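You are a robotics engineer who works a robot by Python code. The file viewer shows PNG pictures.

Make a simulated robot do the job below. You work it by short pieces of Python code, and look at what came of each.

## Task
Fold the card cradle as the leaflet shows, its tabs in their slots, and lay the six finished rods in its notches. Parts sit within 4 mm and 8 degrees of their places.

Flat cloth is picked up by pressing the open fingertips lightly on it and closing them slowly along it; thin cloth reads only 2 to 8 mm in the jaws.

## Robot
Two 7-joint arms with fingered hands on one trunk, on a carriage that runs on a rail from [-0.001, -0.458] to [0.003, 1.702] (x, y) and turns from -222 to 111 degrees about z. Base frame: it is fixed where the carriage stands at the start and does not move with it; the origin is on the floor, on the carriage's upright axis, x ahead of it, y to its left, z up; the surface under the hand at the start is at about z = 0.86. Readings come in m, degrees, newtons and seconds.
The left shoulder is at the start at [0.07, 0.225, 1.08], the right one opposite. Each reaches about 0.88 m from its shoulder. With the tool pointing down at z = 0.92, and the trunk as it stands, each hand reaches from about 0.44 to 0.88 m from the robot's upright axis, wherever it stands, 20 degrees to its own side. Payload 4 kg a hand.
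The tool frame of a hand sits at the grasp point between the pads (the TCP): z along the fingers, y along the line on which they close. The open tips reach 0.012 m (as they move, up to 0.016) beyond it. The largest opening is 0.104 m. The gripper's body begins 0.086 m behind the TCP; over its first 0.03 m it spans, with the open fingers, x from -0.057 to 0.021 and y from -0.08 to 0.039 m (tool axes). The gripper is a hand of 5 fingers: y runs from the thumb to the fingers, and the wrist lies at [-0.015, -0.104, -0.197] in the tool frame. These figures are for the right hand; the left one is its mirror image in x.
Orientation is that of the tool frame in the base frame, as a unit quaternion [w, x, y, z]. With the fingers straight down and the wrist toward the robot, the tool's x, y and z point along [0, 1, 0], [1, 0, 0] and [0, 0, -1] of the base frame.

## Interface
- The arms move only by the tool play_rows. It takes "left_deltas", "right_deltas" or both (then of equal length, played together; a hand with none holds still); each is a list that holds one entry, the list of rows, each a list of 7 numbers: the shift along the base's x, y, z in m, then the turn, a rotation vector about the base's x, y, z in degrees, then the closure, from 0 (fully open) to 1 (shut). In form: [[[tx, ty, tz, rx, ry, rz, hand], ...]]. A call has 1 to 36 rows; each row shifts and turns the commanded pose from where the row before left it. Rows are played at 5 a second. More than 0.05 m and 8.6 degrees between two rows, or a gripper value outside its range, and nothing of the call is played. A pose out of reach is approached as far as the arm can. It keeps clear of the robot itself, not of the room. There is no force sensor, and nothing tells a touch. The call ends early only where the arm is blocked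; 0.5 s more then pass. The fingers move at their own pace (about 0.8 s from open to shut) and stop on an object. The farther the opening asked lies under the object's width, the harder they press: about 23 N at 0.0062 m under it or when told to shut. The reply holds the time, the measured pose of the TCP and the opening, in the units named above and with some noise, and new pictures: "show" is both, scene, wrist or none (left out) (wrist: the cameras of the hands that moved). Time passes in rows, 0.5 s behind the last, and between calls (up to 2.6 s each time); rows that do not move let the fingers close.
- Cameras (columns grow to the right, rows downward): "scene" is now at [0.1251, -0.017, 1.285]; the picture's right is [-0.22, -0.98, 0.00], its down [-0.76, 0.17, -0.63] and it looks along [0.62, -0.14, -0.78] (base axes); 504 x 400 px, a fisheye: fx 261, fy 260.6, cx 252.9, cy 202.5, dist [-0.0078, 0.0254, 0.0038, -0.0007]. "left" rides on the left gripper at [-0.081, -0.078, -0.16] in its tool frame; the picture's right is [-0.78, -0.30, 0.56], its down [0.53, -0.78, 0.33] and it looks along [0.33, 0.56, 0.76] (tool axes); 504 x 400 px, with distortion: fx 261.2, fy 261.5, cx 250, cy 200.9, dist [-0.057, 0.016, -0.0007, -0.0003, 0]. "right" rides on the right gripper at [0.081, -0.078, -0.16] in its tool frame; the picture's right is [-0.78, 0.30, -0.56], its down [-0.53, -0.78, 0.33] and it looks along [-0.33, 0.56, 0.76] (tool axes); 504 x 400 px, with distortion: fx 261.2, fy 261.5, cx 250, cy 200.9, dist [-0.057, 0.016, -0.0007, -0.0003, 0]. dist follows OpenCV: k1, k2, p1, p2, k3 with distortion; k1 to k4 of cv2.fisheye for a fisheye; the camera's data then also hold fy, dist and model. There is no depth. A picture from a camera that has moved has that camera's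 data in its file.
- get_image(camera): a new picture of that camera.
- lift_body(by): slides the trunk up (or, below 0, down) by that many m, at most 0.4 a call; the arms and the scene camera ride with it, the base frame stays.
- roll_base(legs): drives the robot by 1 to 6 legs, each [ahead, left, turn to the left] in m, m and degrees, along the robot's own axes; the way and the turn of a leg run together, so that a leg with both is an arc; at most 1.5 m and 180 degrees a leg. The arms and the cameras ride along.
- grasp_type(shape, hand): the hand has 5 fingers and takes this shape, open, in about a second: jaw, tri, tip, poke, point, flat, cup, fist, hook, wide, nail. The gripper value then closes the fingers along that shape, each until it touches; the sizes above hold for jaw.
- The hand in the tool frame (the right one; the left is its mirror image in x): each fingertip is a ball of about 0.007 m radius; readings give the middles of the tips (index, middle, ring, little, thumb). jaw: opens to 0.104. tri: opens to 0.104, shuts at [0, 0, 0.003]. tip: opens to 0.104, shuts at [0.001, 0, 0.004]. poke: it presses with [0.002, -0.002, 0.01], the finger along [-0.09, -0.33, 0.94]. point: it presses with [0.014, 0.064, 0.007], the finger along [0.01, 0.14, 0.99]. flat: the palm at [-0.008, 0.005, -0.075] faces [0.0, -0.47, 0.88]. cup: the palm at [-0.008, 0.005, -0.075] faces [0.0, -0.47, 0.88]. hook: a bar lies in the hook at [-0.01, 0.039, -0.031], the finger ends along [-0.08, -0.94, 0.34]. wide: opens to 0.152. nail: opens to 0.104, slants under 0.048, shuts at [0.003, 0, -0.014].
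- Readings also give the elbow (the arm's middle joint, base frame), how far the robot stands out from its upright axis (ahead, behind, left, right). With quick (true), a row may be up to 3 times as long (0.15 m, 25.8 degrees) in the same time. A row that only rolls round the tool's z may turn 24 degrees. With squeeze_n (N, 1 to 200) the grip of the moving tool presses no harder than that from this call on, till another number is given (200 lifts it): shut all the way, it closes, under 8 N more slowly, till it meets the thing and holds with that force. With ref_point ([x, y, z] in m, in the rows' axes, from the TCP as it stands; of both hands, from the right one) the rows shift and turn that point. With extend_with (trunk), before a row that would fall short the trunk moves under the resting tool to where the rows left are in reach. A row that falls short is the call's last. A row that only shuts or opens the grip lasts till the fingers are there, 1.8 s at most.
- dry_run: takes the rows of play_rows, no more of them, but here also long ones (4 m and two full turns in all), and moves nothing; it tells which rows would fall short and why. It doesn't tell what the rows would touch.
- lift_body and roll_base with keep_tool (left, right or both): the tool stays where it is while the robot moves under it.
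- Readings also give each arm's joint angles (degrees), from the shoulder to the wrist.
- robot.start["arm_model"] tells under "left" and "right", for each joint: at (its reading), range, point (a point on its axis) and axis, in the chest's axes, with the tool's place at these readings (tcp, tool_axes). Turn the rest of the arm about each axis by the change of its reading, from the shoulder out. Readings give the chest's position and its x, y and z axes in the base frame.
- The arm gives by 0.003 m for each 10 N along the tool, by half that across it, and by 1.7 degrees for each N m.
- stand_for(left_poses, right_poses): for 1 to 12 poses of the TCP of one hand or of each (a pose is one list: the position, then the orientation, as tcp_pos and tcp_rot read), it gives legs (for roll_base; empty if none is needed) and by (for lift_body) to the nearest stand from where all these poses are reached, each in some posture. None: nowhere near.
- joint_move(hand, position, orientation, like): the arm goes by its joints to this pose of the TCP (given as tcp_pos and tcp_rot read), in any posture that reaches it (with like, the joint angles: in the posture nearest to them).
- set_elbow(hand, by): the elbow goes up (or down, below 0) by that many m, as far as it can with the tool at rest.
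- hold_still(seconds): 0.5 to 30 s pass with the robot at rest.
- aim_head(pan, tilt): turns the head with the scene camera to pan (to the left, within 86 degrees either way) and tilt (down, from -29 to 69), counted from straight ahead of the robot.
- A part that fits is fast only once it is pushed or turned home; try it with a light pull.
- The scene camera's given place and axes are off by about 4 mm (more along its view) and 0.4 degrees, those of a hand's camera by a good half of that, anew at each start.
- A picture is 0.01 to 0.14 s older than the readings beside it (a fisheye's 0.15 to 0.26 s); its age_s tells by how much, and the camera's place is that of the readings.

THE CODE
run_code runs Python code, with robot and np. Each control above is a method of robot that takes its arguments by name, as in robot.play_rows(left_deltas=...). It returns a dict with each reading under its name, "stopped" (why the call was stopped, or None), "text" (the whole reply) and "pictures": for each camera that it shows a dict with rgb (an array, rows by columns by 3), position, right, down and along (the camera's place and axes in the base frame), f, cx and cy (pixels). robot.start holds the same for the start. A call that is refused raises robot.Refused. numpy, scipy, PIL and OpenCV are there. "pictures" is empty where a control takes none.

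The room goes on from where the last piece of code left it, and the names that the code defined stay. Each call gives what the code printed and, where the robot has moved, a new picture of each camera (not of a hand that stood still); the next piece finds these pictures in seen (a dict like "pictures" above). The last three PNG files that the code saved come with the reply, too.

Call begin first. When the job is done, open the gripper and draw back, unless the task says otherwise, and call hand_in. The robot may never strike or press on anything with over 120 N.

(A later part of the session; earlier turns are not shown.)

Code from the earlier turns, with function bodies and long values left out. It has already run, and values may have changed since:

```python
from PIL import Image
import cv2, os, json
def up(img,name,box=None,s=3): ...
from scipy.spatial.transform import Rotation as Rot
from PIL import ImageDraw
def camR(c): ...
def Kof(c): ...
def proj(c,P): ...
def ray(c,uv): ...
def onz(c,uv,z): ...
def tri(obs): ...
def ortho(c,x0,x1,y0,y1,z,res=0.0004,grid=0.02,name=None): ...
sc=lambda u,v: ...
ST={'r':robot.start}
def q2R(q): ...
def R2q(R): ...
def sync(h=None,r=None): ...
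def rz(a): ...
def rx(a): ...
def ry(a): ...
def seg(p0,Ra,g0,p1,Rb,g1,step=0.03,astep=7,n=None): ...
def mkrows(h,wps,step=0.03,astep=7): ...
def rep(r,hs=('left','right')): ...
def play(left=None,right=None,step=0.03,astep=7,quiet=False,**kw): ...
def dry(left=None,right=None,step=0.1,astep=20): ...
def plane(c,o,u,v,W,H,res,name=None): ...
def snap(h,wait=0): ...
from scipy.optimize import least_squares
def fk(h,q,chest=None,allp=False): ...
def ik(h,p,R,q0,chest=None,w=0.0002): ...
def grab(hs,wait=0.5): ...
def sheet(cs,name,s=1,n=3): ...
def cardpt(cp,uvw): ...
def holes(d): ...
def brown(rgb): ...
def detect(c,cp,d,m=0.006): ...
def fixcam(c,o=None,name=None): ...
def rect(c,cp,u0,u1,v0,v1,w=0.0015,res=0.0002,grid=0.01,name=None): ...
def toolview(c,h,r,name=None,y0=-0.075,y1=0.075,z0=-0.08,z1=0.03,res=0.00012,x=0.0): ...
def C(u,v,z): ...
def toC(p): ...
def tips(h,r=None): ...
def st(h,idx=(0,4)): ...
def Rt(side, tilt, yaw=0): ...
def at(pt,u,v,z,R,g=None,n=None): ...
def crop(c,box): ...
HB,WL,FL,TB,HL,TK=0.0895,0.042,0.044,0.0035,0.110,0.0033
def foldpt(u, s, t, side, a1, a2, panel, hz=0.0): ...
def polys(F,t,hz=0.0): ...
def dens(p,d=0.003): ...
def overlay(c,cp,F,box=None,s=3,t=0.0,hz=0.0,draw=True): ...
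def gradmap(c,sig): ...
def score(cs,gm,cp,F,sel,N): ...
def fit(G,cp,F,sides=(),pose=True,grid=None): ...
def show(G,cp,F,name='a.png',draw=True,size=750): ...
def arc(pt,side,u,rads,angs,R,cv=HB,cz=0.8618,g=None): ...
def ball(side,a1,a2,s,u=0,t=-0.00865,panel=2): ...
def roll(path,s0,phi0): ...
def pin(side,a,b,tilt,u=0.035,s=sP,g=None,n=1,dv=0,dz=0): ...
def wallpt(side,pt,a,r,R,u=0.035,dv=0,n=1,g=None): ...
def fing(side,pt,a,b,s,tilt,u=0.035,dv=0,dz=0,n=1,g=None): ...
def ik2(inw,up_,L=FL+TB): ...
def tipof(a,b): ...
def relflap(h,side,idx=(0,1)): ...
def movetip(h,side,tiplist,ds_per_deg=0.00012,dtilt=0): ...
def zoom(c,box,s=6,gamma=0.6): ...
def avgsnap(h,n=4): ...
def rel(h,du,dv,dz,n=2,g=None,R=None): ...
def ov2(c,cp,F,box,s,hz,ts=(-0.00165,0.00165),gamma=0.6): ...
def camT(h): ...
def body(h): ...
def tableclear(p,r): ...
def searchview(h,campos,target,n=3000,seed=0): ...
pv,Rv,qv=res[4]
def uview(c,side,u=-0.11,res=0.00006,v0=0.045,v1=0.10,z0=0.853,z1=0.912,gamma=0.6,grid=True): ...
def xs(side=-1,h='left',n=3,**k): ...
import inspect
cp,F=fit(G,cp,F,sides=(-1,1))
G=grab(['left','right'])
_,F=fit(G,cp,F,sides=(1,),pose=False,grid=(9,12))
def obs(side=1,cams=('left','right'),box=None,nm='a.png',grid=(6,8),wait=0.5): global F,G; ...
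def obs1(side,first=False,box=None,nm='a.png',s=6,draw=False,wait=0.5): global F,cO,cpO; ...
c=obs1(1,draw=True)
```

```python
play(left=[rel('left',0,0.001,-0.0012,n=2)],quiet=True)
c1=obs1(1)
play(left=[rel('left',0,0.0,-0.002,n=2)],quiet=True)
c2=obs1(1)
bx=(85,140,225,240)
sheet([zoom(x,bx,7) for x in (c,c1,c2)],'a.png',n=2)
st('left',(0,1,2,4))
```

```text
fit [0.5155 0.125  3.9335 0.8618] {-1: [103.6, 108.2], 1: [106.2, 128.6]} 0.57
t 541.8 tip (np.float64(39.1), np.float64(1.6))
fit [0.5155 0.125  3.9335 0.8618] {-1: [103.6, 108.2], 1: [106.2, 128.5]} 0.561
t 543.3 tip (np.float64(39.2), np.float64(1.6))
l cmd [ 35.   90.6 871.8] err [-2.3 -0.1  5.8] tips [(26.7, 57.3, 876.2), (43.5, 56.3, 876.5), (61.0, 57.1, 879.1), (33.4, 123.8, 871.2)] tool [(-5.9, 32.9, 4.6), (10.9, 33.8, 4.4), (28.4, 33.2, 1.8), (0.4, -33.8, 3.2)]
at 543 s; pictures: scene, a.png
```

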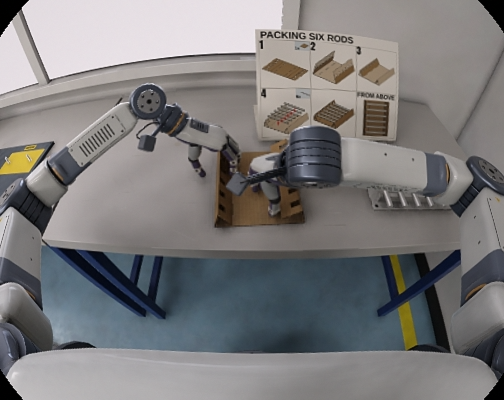

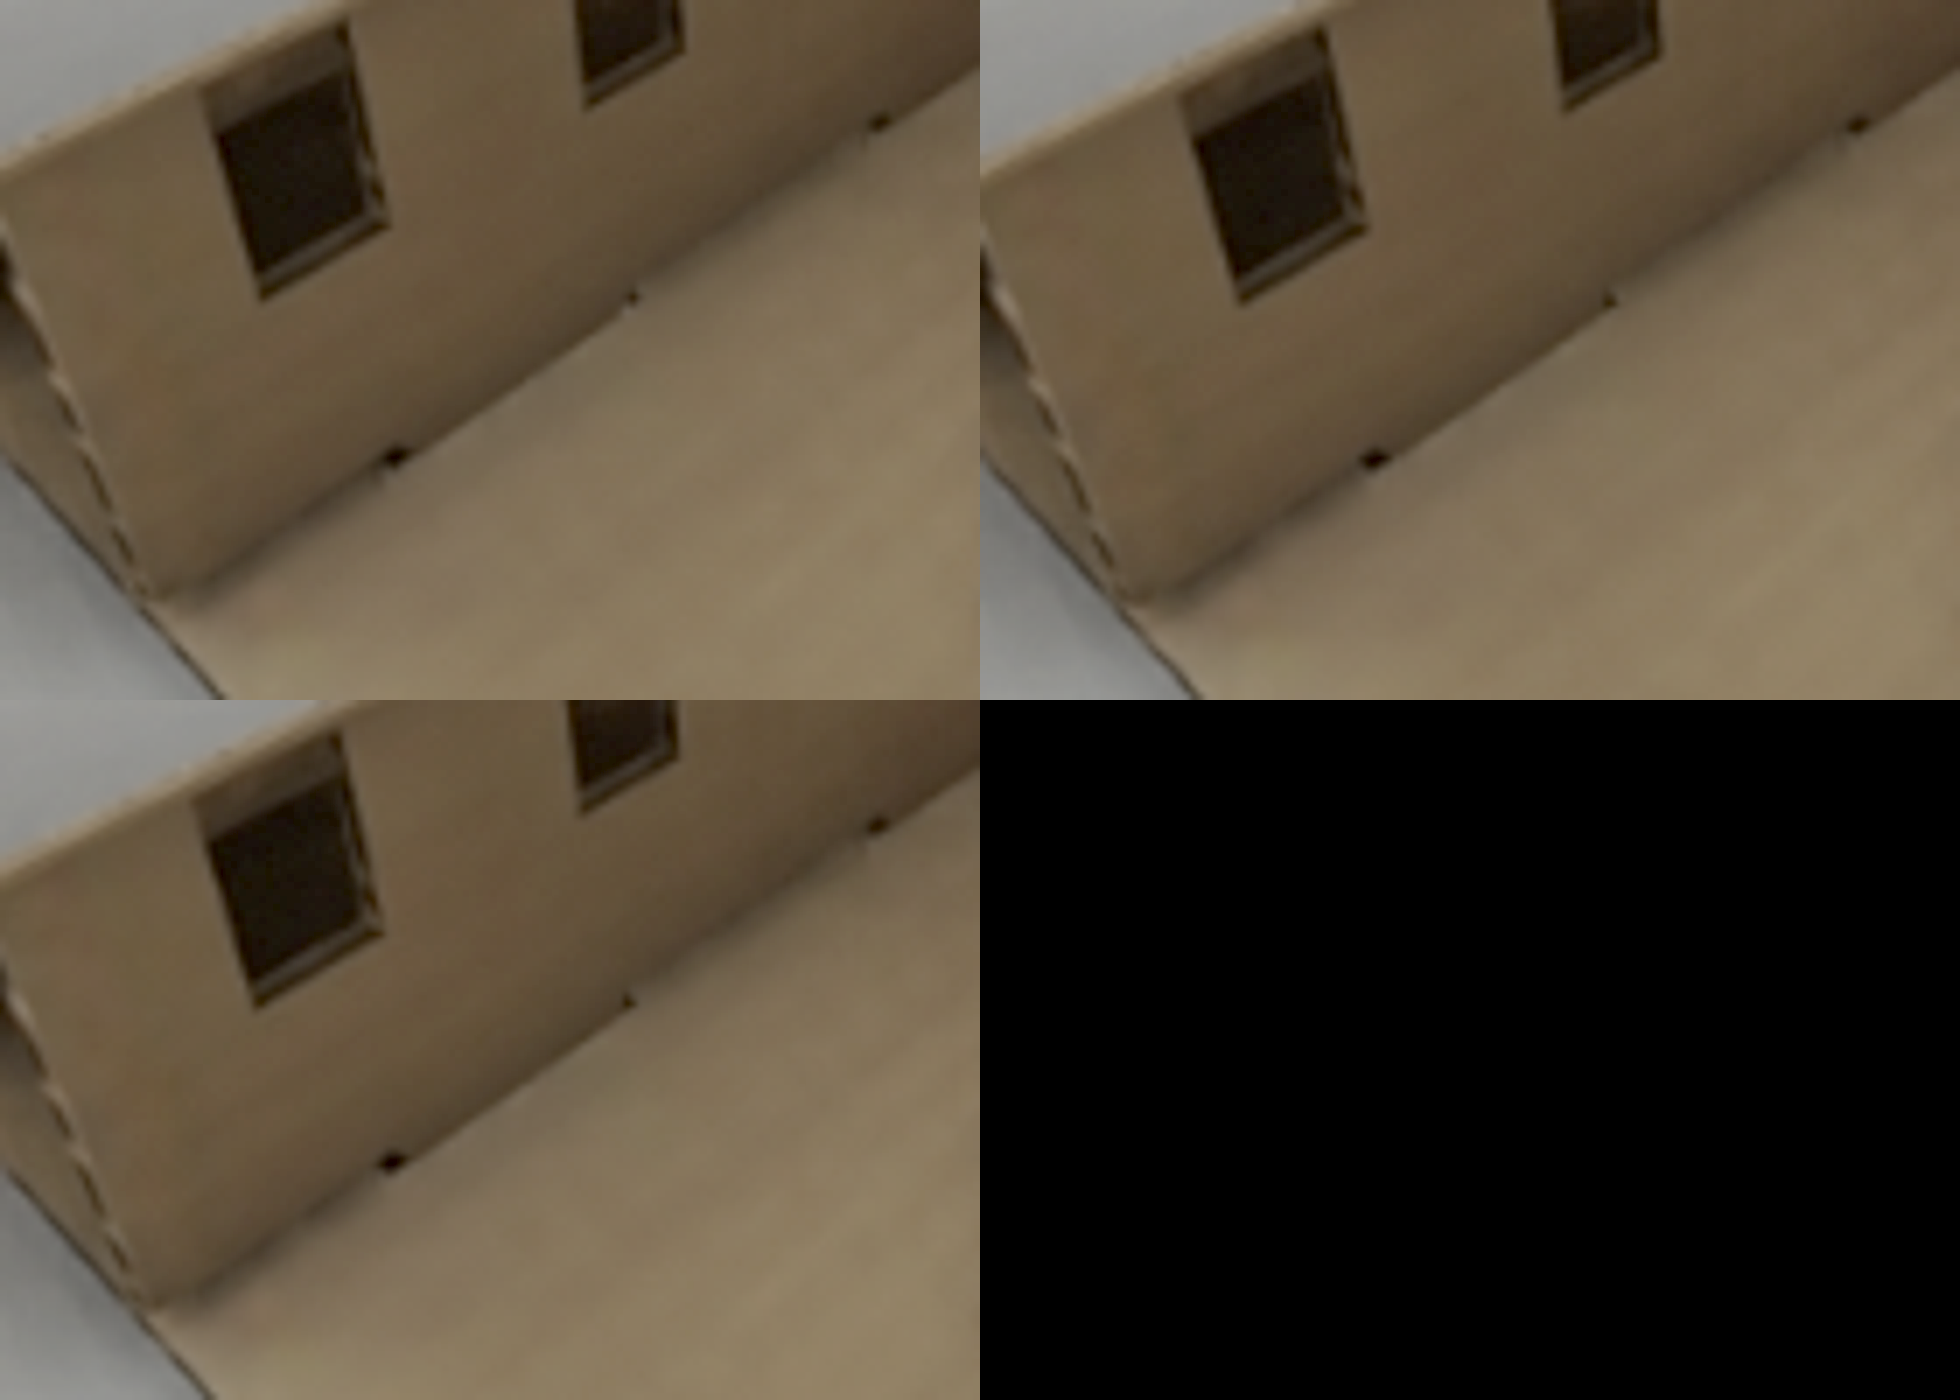

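```python
cam=fixcam(c2)
def onu(cam,uv,u,cpx):
    d=ray(cam,uv)[0]; n=rz(cpx[2]).apply([1,0,0]); o=cardpt(cpx,[u,0,0]); t=(o-cam['position'])@n/(d@n); p=cam['position']+t*d
    q=rz(-cpx[2]).apply(p-np.array([cpx[0],cpx[1],0])); return q
print(toC(cam['position']))
P=lambda x,y:np.array([x/6+50-0.5,y/6+80-0.5])
for nm,r_,l_ in(('536',(245,590),(428,962)),('538',(212,535),(378,905)),('540',(192,508),(345,872))):
    print(nm,(onu(cam,P(*r_),-0.11,cpO)*1000).round(1),(onu(cam,P(*l_),-0.11,cpO)*1000).round(1))
    def f(x):
        a=cardpt(cpO,foldpt(-0.11,0.0,-0.0015,1,x[0],x[1],2)); b=cardpt(cpO,foldpt(-0.11,FL,-0.0015,1,x[0],x[1],2))
        return np.r_[proj(cam,a)-P(*r_),proj(cam,b)-P(*l_)]
    s=least_squares(f,[105,128]); print(s.x,s.fun,tipof(*s.x))
print((onu(cam,P(98,612),-0.11,cpO)*1000).round(1))
```

```text
[-0.1516  0.0342  1.029 ]
536 [-110.    71.4  901.2] [-110.    42.4  869.9]
[113.6721 114.9177] [-0.101  -0.1843 -0.454   0.6744] (np.float64(48.3), np.float64(2.8))
538 [-110.    75.5  903.8] [-110.    49.4  870.2]
[107.2121 125.9777] [-0.7678  0.2007 -0.7547  1.0588] (np.float64(40.9), np.float64(2.1))
540 [-110.    77.7  904.4] [-110.    53.8  869.4]
[103.9033 132.7476] [-0.7531  0.243  -0.7937  1.0591] (np.float64(36.2), np.float64(1.1))
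[-110.    87.4  865.2]
at 543 s; pictures: none, as the robot has not moved
```

```python
def track(ca,cb,pt,r=7,m=8):
    A=cv2.cvtColor(ca['rgb'],cv2.COLOR_RGB2GRAY).astype(np.float32);B=cv2.cvtColor(cb['rgb'],cv2.COLOR_RGB2GRAY).astype(np.float32)
    s=8;x,y=int(round(pt[0])),int(round(pt[1]))
    T=cv2.resize(A[y-r:y+r+1,x-r:x+r+1],None,fx=s,fy=s,interpolation=cv2.INTER_CUBIC)
    S=cv2.resize(B[y-r-m:y+r+m+1,x-r-m:x+r+m+1],None,fx=s,fy=s,interpolation=cv2.INTER_CUBIC)
    R=cv2.matchTemplate(S,T,cv2.TM_CCOEFF_NORMED); j,i=np.unravel_index(R.argmax(),R.shape)
    return np.array([i,j])/s-m
def flapdiff(c0,c1,ab,side,cam,cpx,ks=(0,1,2),ss=(0.001,0.021)):
    pts=[((k-2.5)*.035+d,s) for k in ks for d in(-.0065,.0065) for s in ss]
    pr=lambda x:np.array([proj(cam,cardpt(cpx,foldpt(u,s,-0.0015,side,x[0],x[1],2))) for u,s in pts])
    p0=pr(ab); d=np.array([track(c0,c1,p,r=5) for p in p0])
    s=least_squares(lambda x:(pr(x)-p0-d).ravel(),ab,loss='soft_l1',f_scale=0.3)
    return s.x,np.abs(s.fun).mean()
cref=c; abref=np.array([103.9,132.7])
for x in (c1,c2):
    ab,e=flapdiff(cref,x,abref,1,cam,cpO); print(ab,tipof(*ab),e)
play(left=[rel('left',0,0.0005,0.002,n=1),rel('left',0,0.0015,0.0022,n=2)],quiet=True)
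ST['r']=robot.hold_still(seconds=0.5); c3=avgsnap('right',3)
ab,e=flapdiff(cref,c3,abref,1,cam,cpO); print(ab,tipof(*ab),e); st('left',(0,1))
sheet([zoom(x,bx,7) for x in (c2,c3)],'a.png',n=2)
```

```text
[104.3807 133.4537] (np.float64(35.7), np.float64(0.5)) 0.2788966996858229
[104.6071 134.5463] (np.float64(34.9), np.float64(-0.1)) 0.5856857996310006
[103.7526 133.9273] (np.float64(35.4), np.float64(0.7)) 0.3898079679393227
l cmd [ 35.   92.1 874. ] err [-2.4 -0.2  1.5] tips [(26.5, 58.7, 873.9), (43.1, 58.2, 875.1)] tool [(-5.9, 32.9, 4.6), (10.7, 33.4, 3.5)]
at 545 s; pictures: scene, a.png
```

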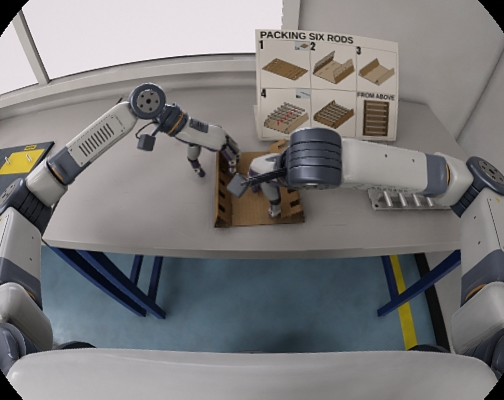

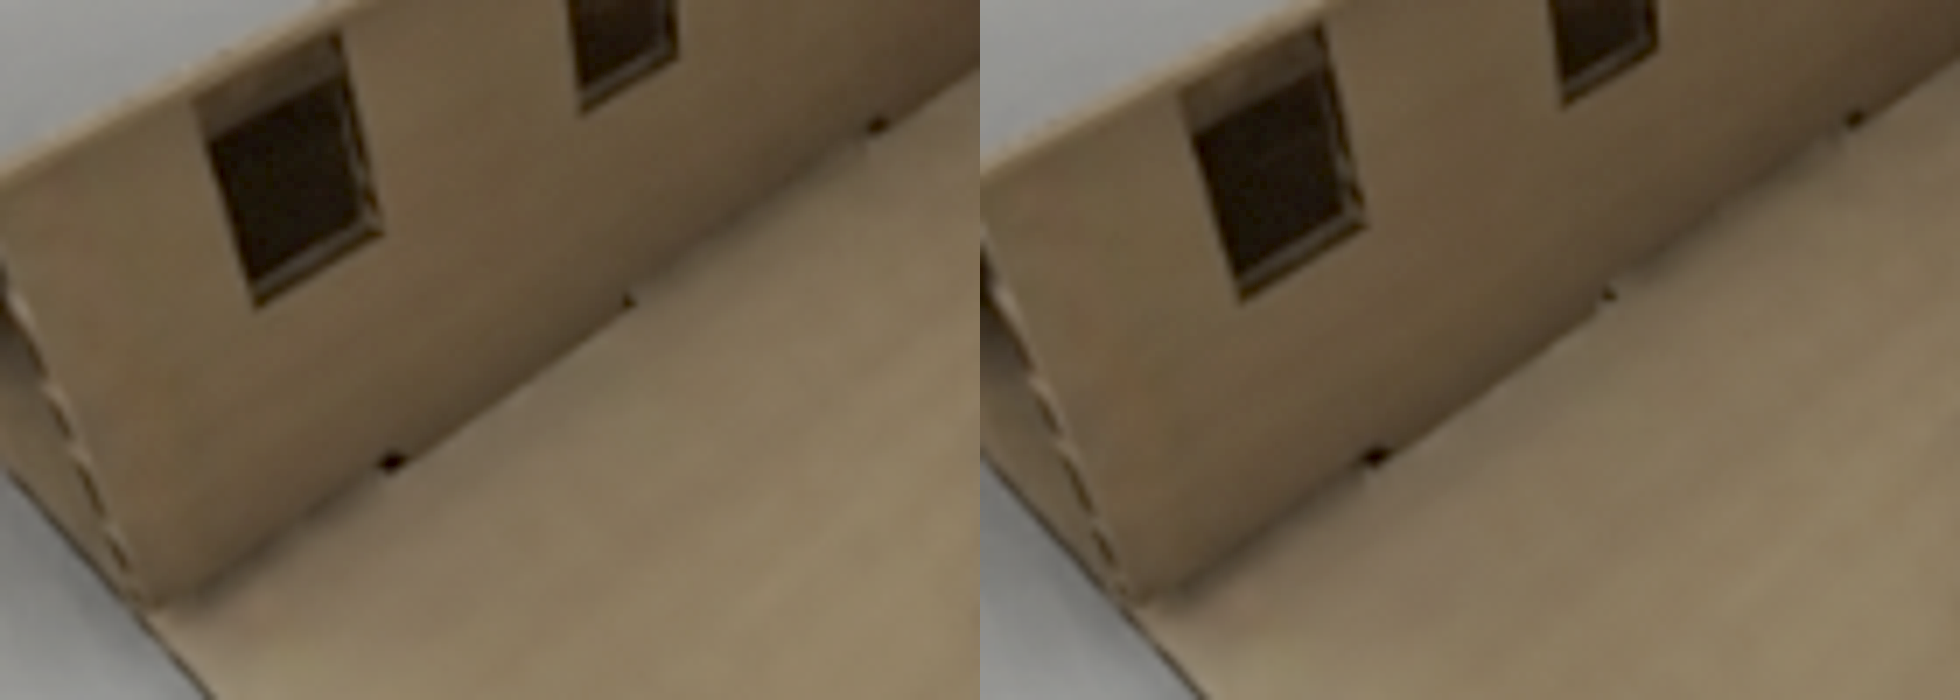

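```python
marks={'basecorner':P(98,612),'text':P(1240,440),'text2':P(1285,490),'scratch':P(380,75),'ridge':P(192,508),'low':P(345,872),'slotend':P(548,752),'slotend2':P(963,465),'win':P(432,612),'lfinger':P(1228,295),'rfinger':P(1215,660),'rwin':(281,346),'rcorner':(258,392-8)}
for k,p in marks.items():
    print(k,[track(cref,x,p,r=6,m=5).tolist() for x in(c1,c2,c3)])
st('right',(0,1,4))
Image.fromarray(c3['rgb']).resize((1512,1200),Image.BICUBIC).save('a.png')
```

```text
basecorner [[0.0, 0.625], [-0.75, 1.125], [-0.125, 0.75]]
text [[-0.25, 0.25], [-0.125, 0.125], [-0.75, -1.0]]
text2 [[-0.375, 0.25], [-0.25, 0.125], [-0.75, -1.0]]
scratch [[-0.25, 0.375], [-0.875, 0.125], [0.875, 0.375]]
ridge [[-0.125, 0.875], [-1.125, 1.5], [-0.125, 0.75]]
low [[0.0, 0.5], [-0.625, 1.125], [0.375, 0.375]]
slotend [[-0.125, 0.375], [-0.375, 0.625], [0.0, -0.125]]
slotend2 [[-0.25, 0.375], [-0.375, 0.5], [-0.75, -0.5]]
win [[-0.25, 0.625], [-0.875, 1.125], [-0.125, 0.25]]
lfinger [[-0.5, 0.375], [-0.25, 1.125], [-1.0, -0.75]]
rfinger [[0.0, 0.0], [0.0, 0.0], [0.0, -0.125]]
rwin [[-0.375, 0.125], [-0.625, 1.0], [0.75, -1.875]]
rcorner [[-0.5, -0.125], [-0.75, 0.5], [1.0, -2.0]]
r cmd [-56.5 -11.2 871. ] err [1.3 0.1 4.2] tips [(-24.0, 6.6, 871.5), (-17.8, -9.3, 871.2), (-90.9, -24.1, 871.0)] tool [(5.9, 35.4, 3.9), (-11.2, 35.8, 4.2), (0.2, -38.0, 4.0)]
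at 545 s; pictures: a.png
```

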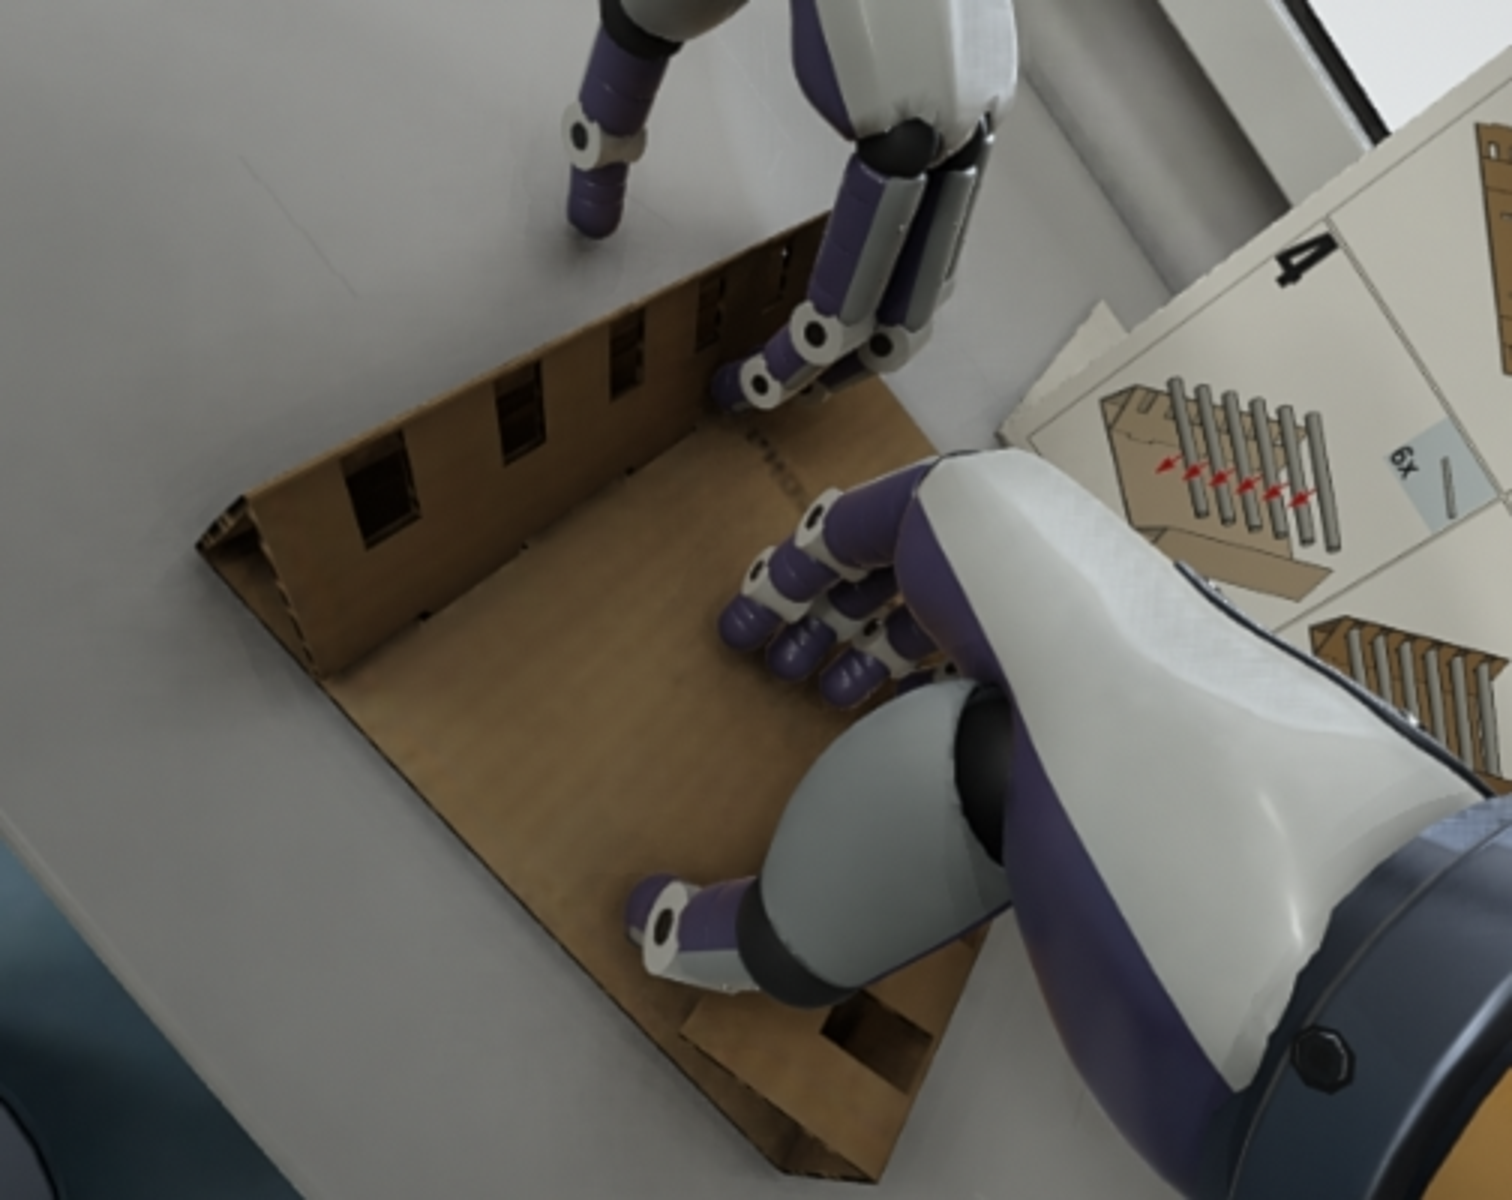

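```python
play(left=[rel('left',0,0.0005,-0.003,n=3)],quiet=True)
ST['r']=robot.hold_still(seconds=1); c4=avgsnap('right',3); st('left',(0,1))
play(left=[rel('left',0,-0.003,0.001,n=3),rel('left',0,-0.010,0.005,n=3),rel('left',0,-0.012,0.015,n=2)],quiet=True)
seq=[c4]
for wt in (0.5,3,5,10):
    ST['r']=robot.hold_still(seconds=wt); x=avgsnap('right',4); x['t']=ST['r']['time_s']; seq.append(x)
for k in ('basecorner','text2','ridge','low','slotend','win'):
    print(k,[track(cref,x,marks[k],r=6,m=5).tolist() for x in seq])
sheet([zoom(x,(55,140,225,240),5.5) for x in (seq[0],seq[1],seq[3],seq[4])],'a.png',n=2)
```

```text
l cmd [ 35.   92.6 871. ] err [-2.3 -0.4  4. ] tips [(26.5, 59.0, 873.6), (44.9, 58.9, 874.6)] tool [(-5.9, 32.9, 4.6), (12.5, 33.0, 3.7)]
basecorner [[-0.25, 0.5], [-2.25, 1.5], [-1.25, 2.0], [-1.25, 1.25], [-0.75, 1.5]]
text2 [[-0.875, -1.25], [-1.75, -0.75], [-1.0, -0.75], [-1.125, -1.0], [-0.875, -1.125]]
ridge [[-0.25, 0.625], [-2.125, 1.25], [-1.5, 2.5], [-1.375, 1.25], [-0.875, 1.75]]
low [[0.25, 0.125], [-1.375, 1.125], [-0.625, 1.625], [-0.5, 1.0], [0.125, 1.125]]
slotend [[-0.25, -0.25], [-1.375, 0.5], [-0.625, 0.875], [-0.5, 0.25], [-0.25, 0.5]]
win [[-0.25, 0.0], [-1.875, 0.875], [-1.25, 1.625], [-1.125, 0.75], [-0.625, 1.0]]
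at 568 s; pictures: scene, left, a.png
```

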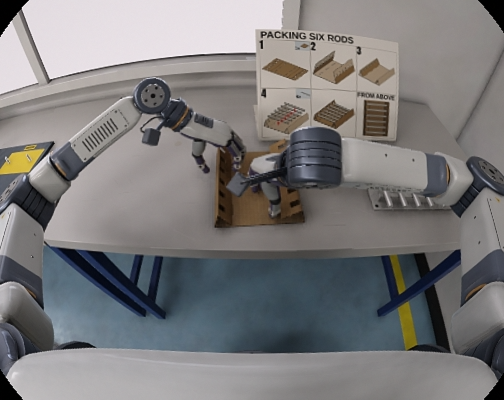

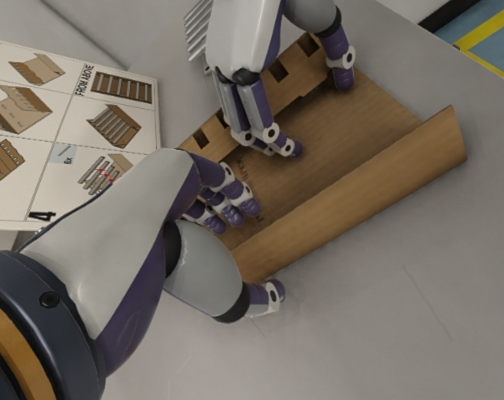

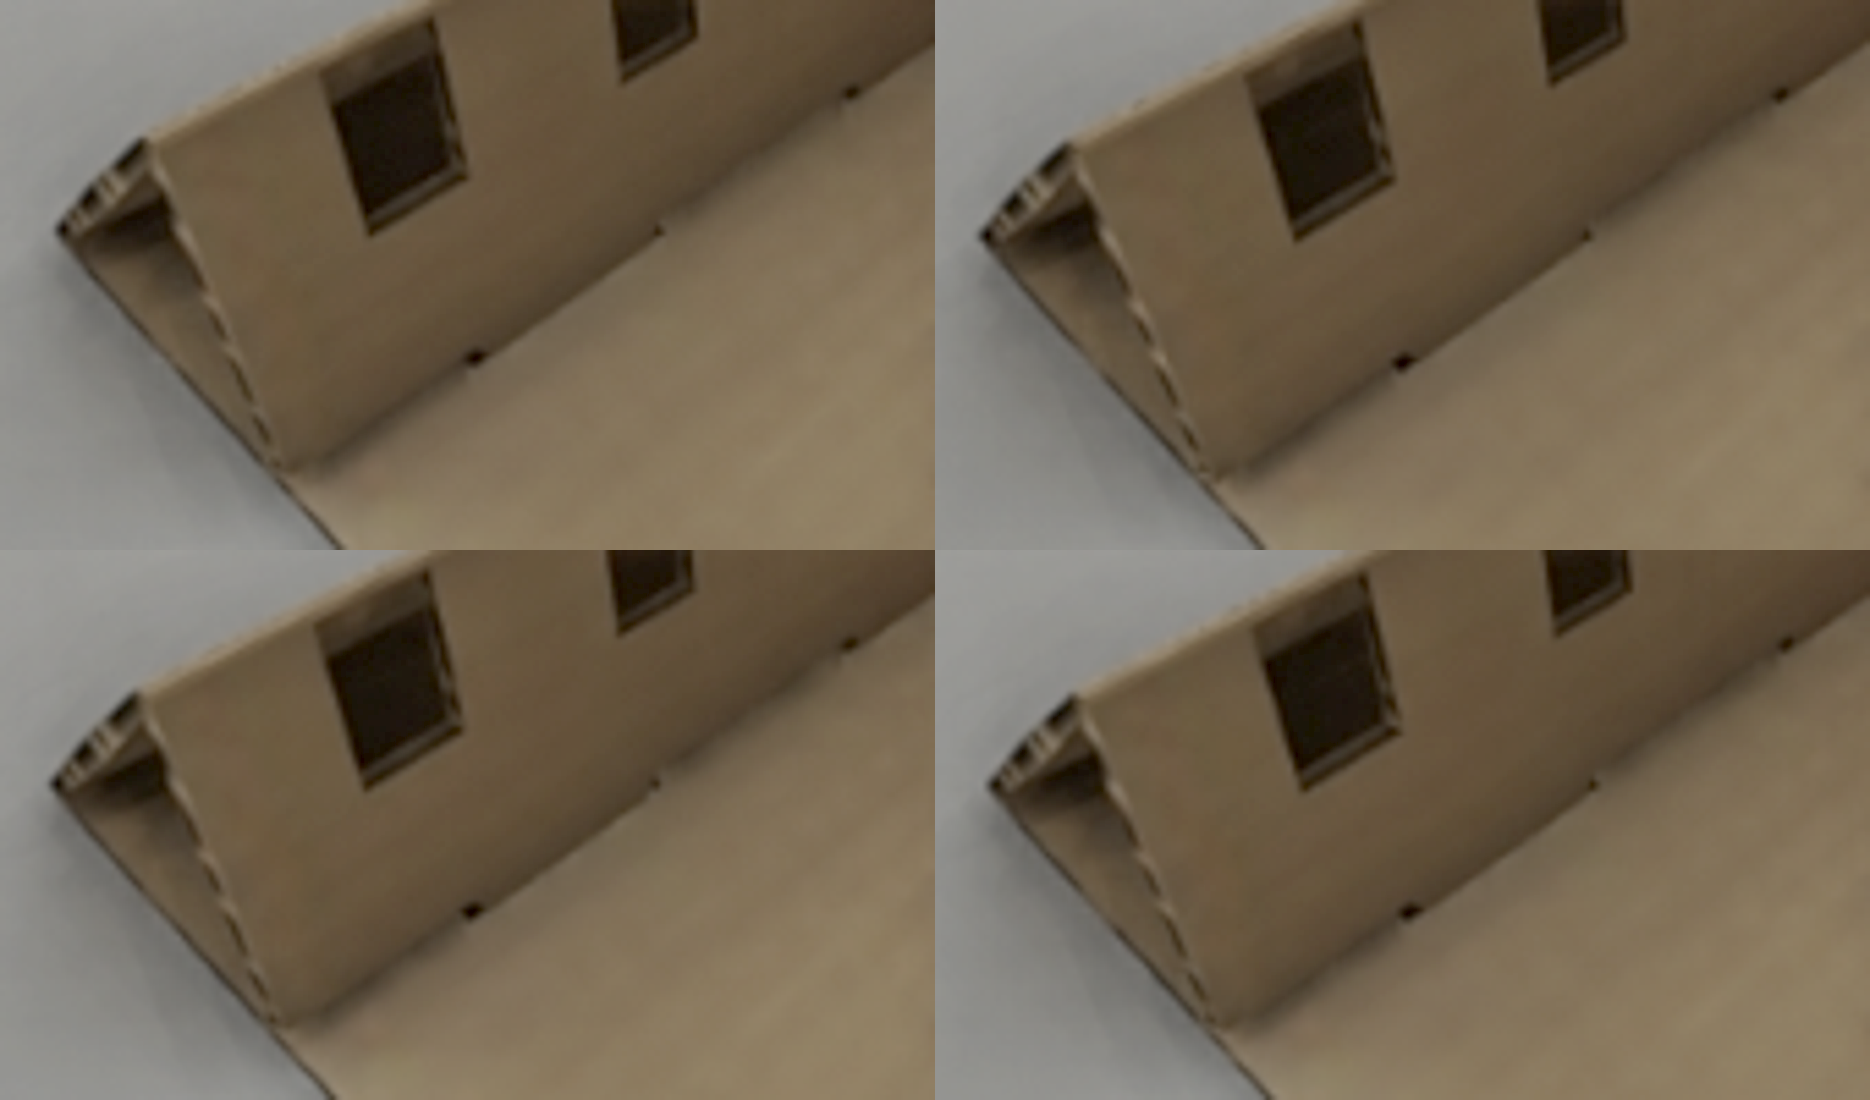

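```python
play(right=[rel('right',0,0.002,0.012,n=2),rel('right',0,0.008,0.03,n=2),rel('right',0,0.012,0.11,n=4)],left=[rel('left',0,0.0,0.02,n=2),rel('left',0,0.0,0.04,n=2),rel('left',0,0.07,0.11,n=4)],quiet=True)
G=grab(['scene','left','right']); sync()
F[1]=[104,134]
cp,F=fit(G,cp,F,sides=(-1,1))
def mirror(p,R):
    q=toC(p); Rc=rz(cp[2]).as_matrix(); M=Rc@np.diag([1,-1,1])@Rc.T
    return C(q[0],-q[1],q[2]),Rot.from_matrix(M@R.as_matrix()@np.diag([-1,1,1]))
print(toC(pv),Rv.as_matrix().round(2))
pr_,Rr_=mirror(pv,Rv)
print(dry(right=[(pr_+[0,0,0.09],Rr_,0.45,None),(pr_,Rr_,0.45,None)])['text'][:900])
print(ik('right',pr_,Rr_,ST['r']['right_joint angles']))
show(G,cp,F,'a.png')
```

```text
fit [0.5164 0.1203 4.4072 0.8618] {-1: [109.6, 98.7], 1: [99.1, 136.9]} 0.785
[-0.0186 -0.0316  0.958 ] [[ 0.11  0.58  0.81]
 [ 0.21 -0.81  0.55]
 [ 0.97  0.11 -0.21]]
every row is in reach
right fingertips at the last pose, as now bent (base frame): [[0.514, 0.182, 0.955], [0.516, 0.179, 0.972], [0.516, 0.177, 0.988], [0.508, 0.181, 1.007], [0.482, 0.117, 0.954]]
(array([ 107. ,    4.4, -120.5,  128.9,   11.6, -102.8,   48.3]), np.float64(0.0), np.float64(0.0))
at 571 s; pictures: scene, right, left, a.png
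```

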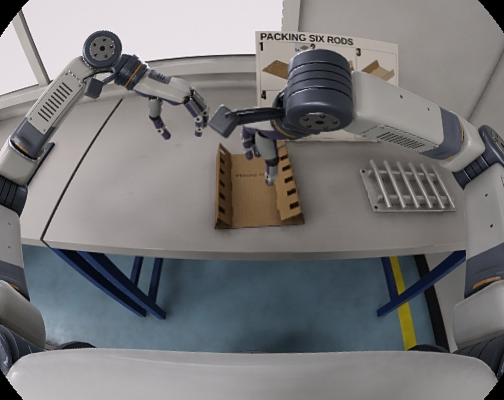

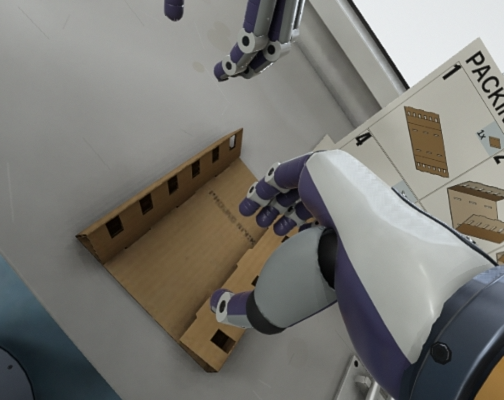

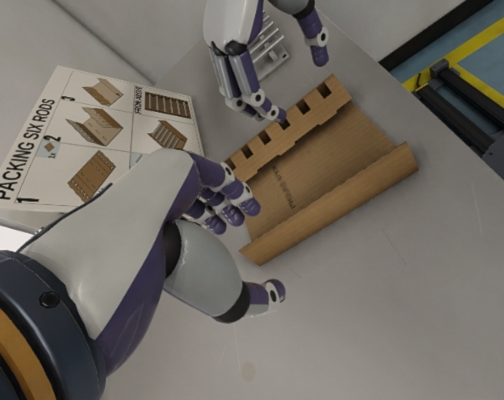

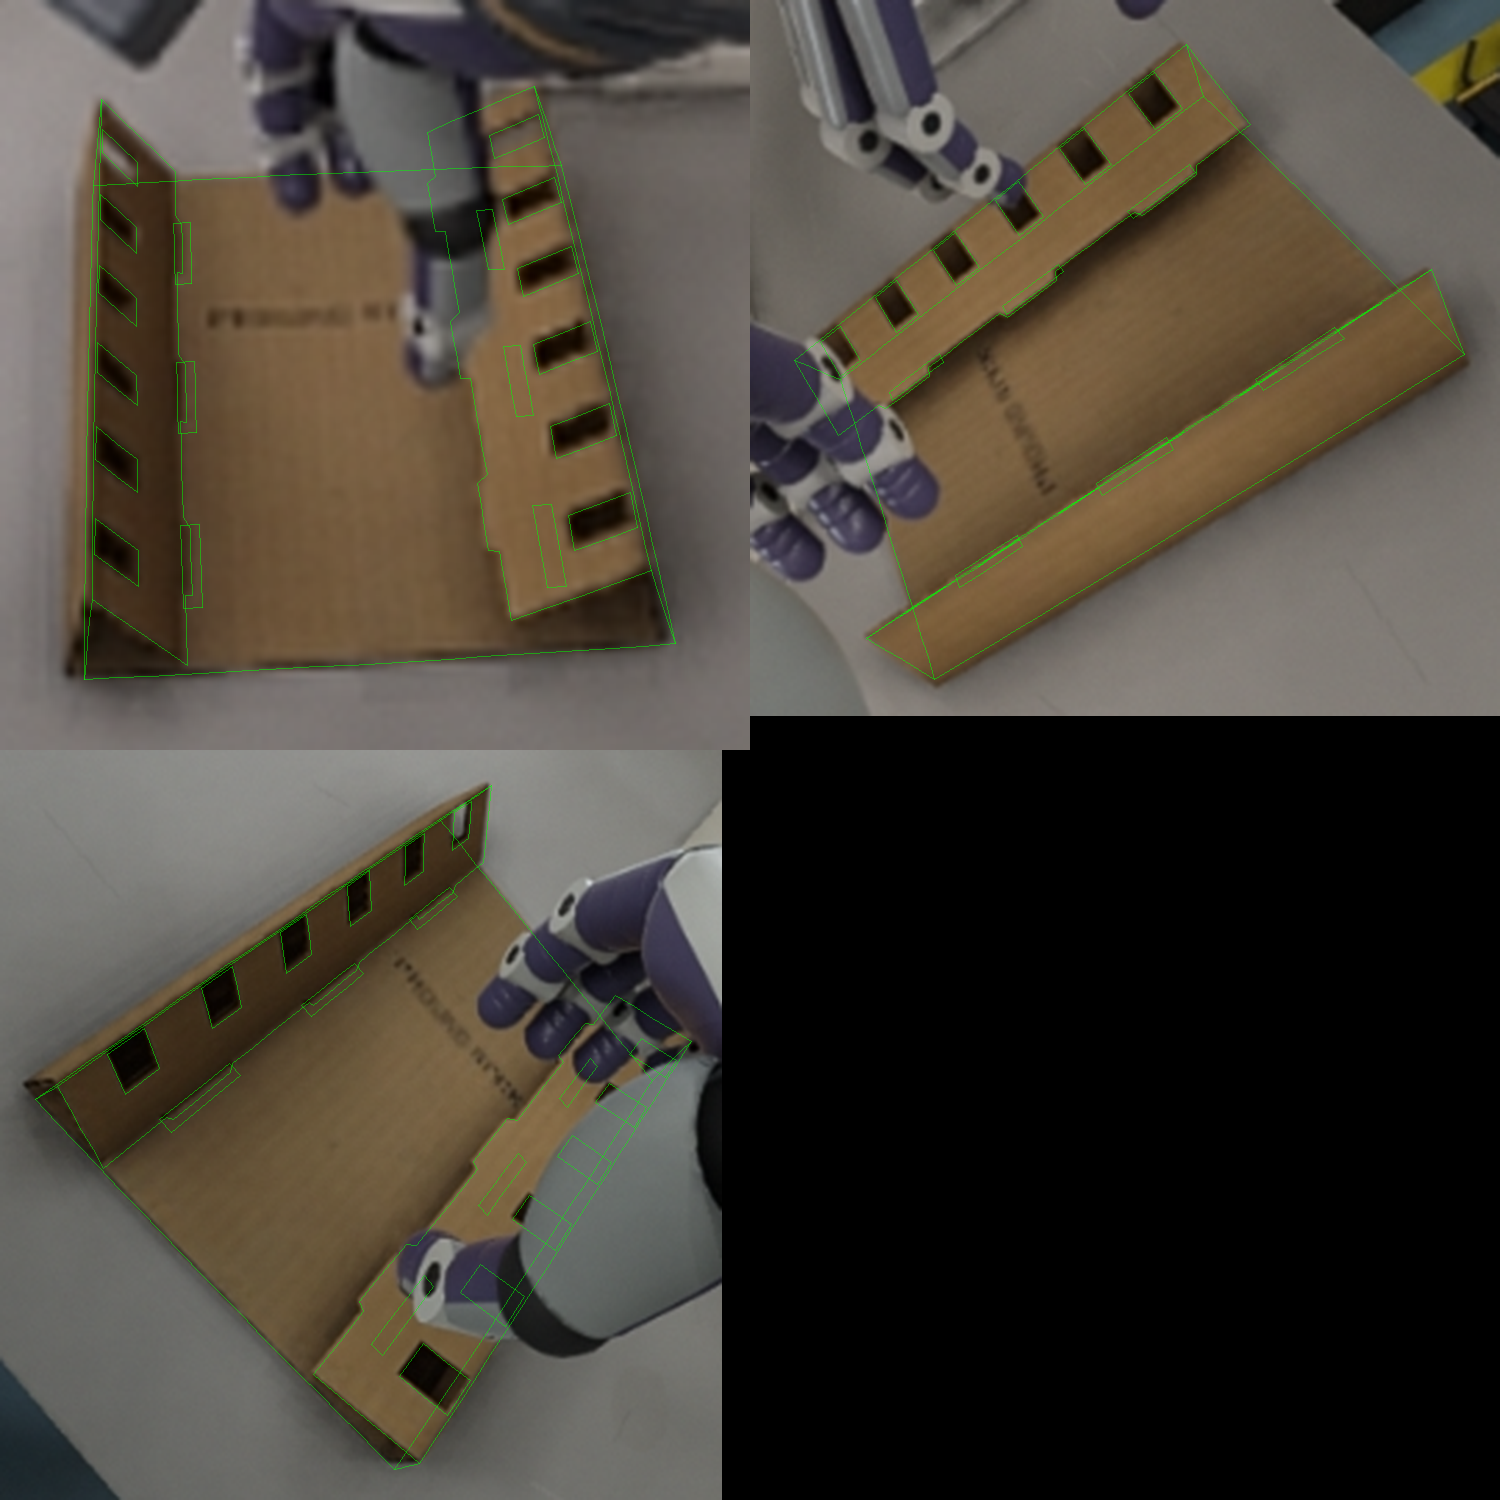

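```python
cp=np.array([0.516,0.1238,4.3,0.8618]); F={-1:[104,106],1:[104,134]}
cp,_=fit(G,cp,F,sides=())
cp,F=fit(G,cp,F,sides=(-1,1))
show(G,cp,F,'a.png')
pr_,Rr_=mirror(pv,Rv)
pos,M=camT('right'); print(toC(pr_+Rr_.apply(pos)))
B=body('right'); W=Rr_.apply(B[:,:3])+pr_; print(min(tableclear(w,r) for w,r in zip(W,B[:,3])))
play(left=[(C(0.0,0.24,1.02),None,0.3,None)],quiet=True)
play(right=[(pr_+[0,0,0.10],Rr_,0.45,None)])
```

```text
fit [0.5163 0.1233 4.2663 0.8618] {-1: [104, 106], 1: [104, 134]} 0.764
fit [0.5164 0.1204 4.4537 0.8618] {-1: [109.6, 97.3], 1: [99.2, 136.7]} 0.785
[-0.2049  0.0588  0.905 ]
0.03651741755932644
right p [0.494  0.1514 1.0579] err_mm [-1.4  0.9 -0.1] rot [-0.2  0.  -0.1] w 0.057 J [114.4, 11.6, -104.4, 131.1, 23.4, -98.9, 35.8] elb [0.3768, -0.1416, 1.2191]
at 576 s; pictures: scene, right, left, a.png
```

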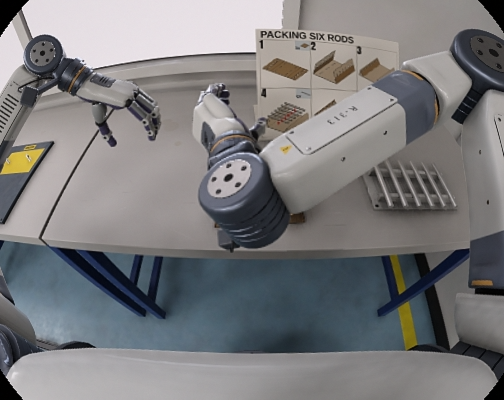

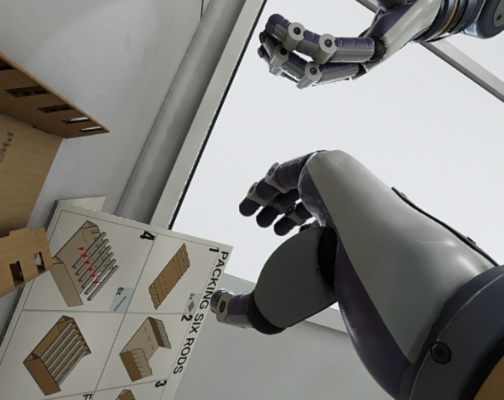

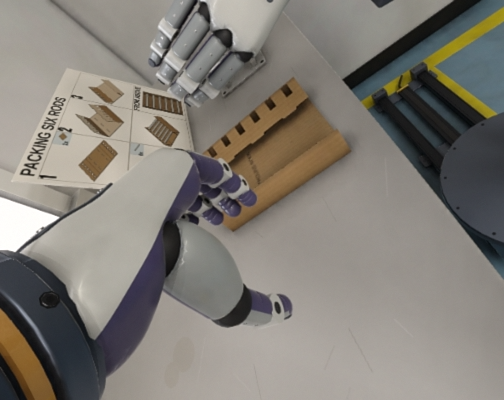

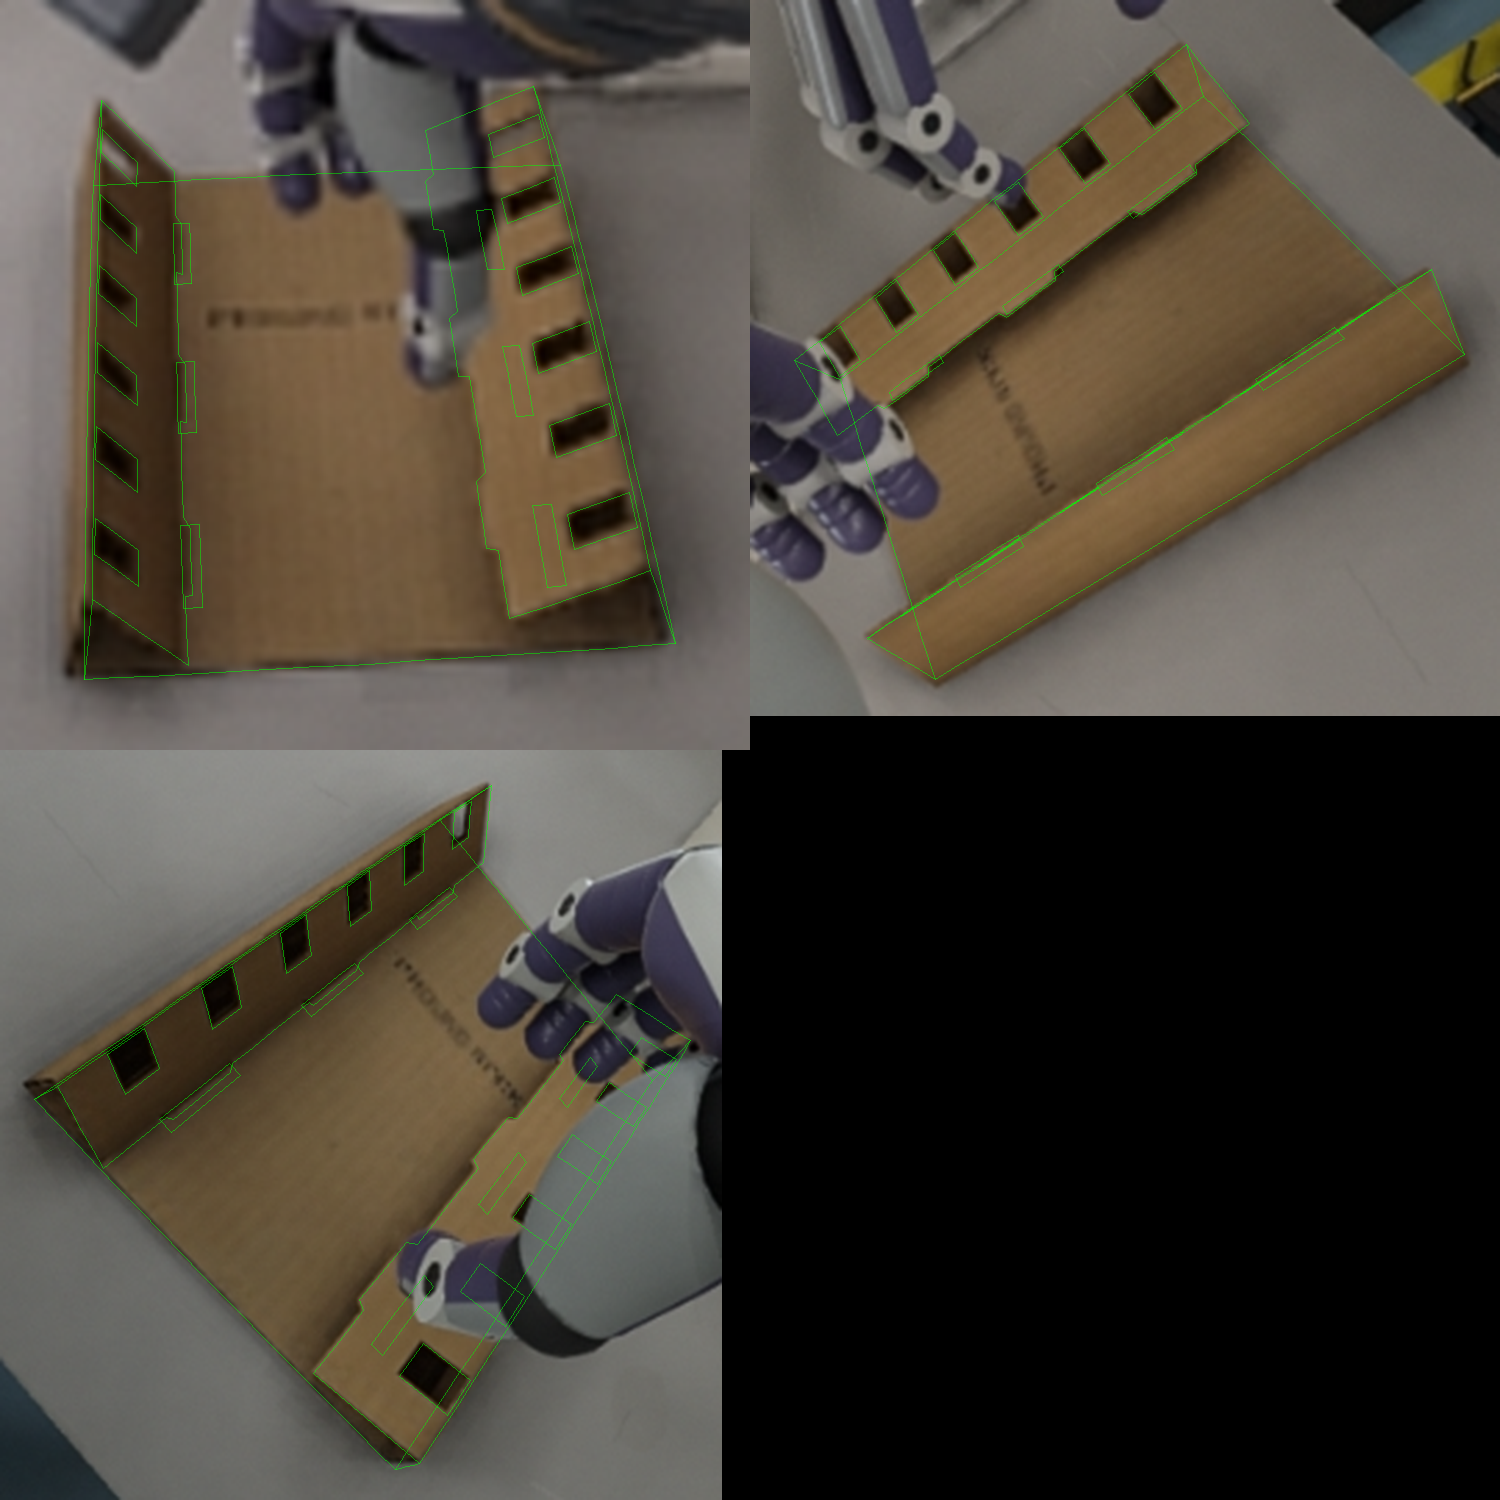

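```python
cp=np.array([0.5163,0.1235,4.27,0.8618]); F={-1:[104,106],1:[104,134]}
pr_,Rr_=mirror(pv,Rv)
play(right=[(pr_+[0,0,0.03],Rr_,0.45,3),(pr_-[0,0,0.012],Rr_,0.45,4)])
ST['r']=robot.hold_still(seconds=0.7)
cl=snap('right'); cl=dict(cl); cl['name']='right'
uview(cl,1,res=0.00006,v0=0.04).save('a.png')
```

```text
right p [0.4934 0.1565 0.9462] err_mm [-1.7 -0.4  0.2] rot [-0.  -0.   0.3] w 0.057 J [102.8, 4.7, -118.4, 127.9, 8.9, -104.2, 44.7] elb [0.406, -0.1038, 1.152]
at 578 s; pictures: scene, right, a.png
```

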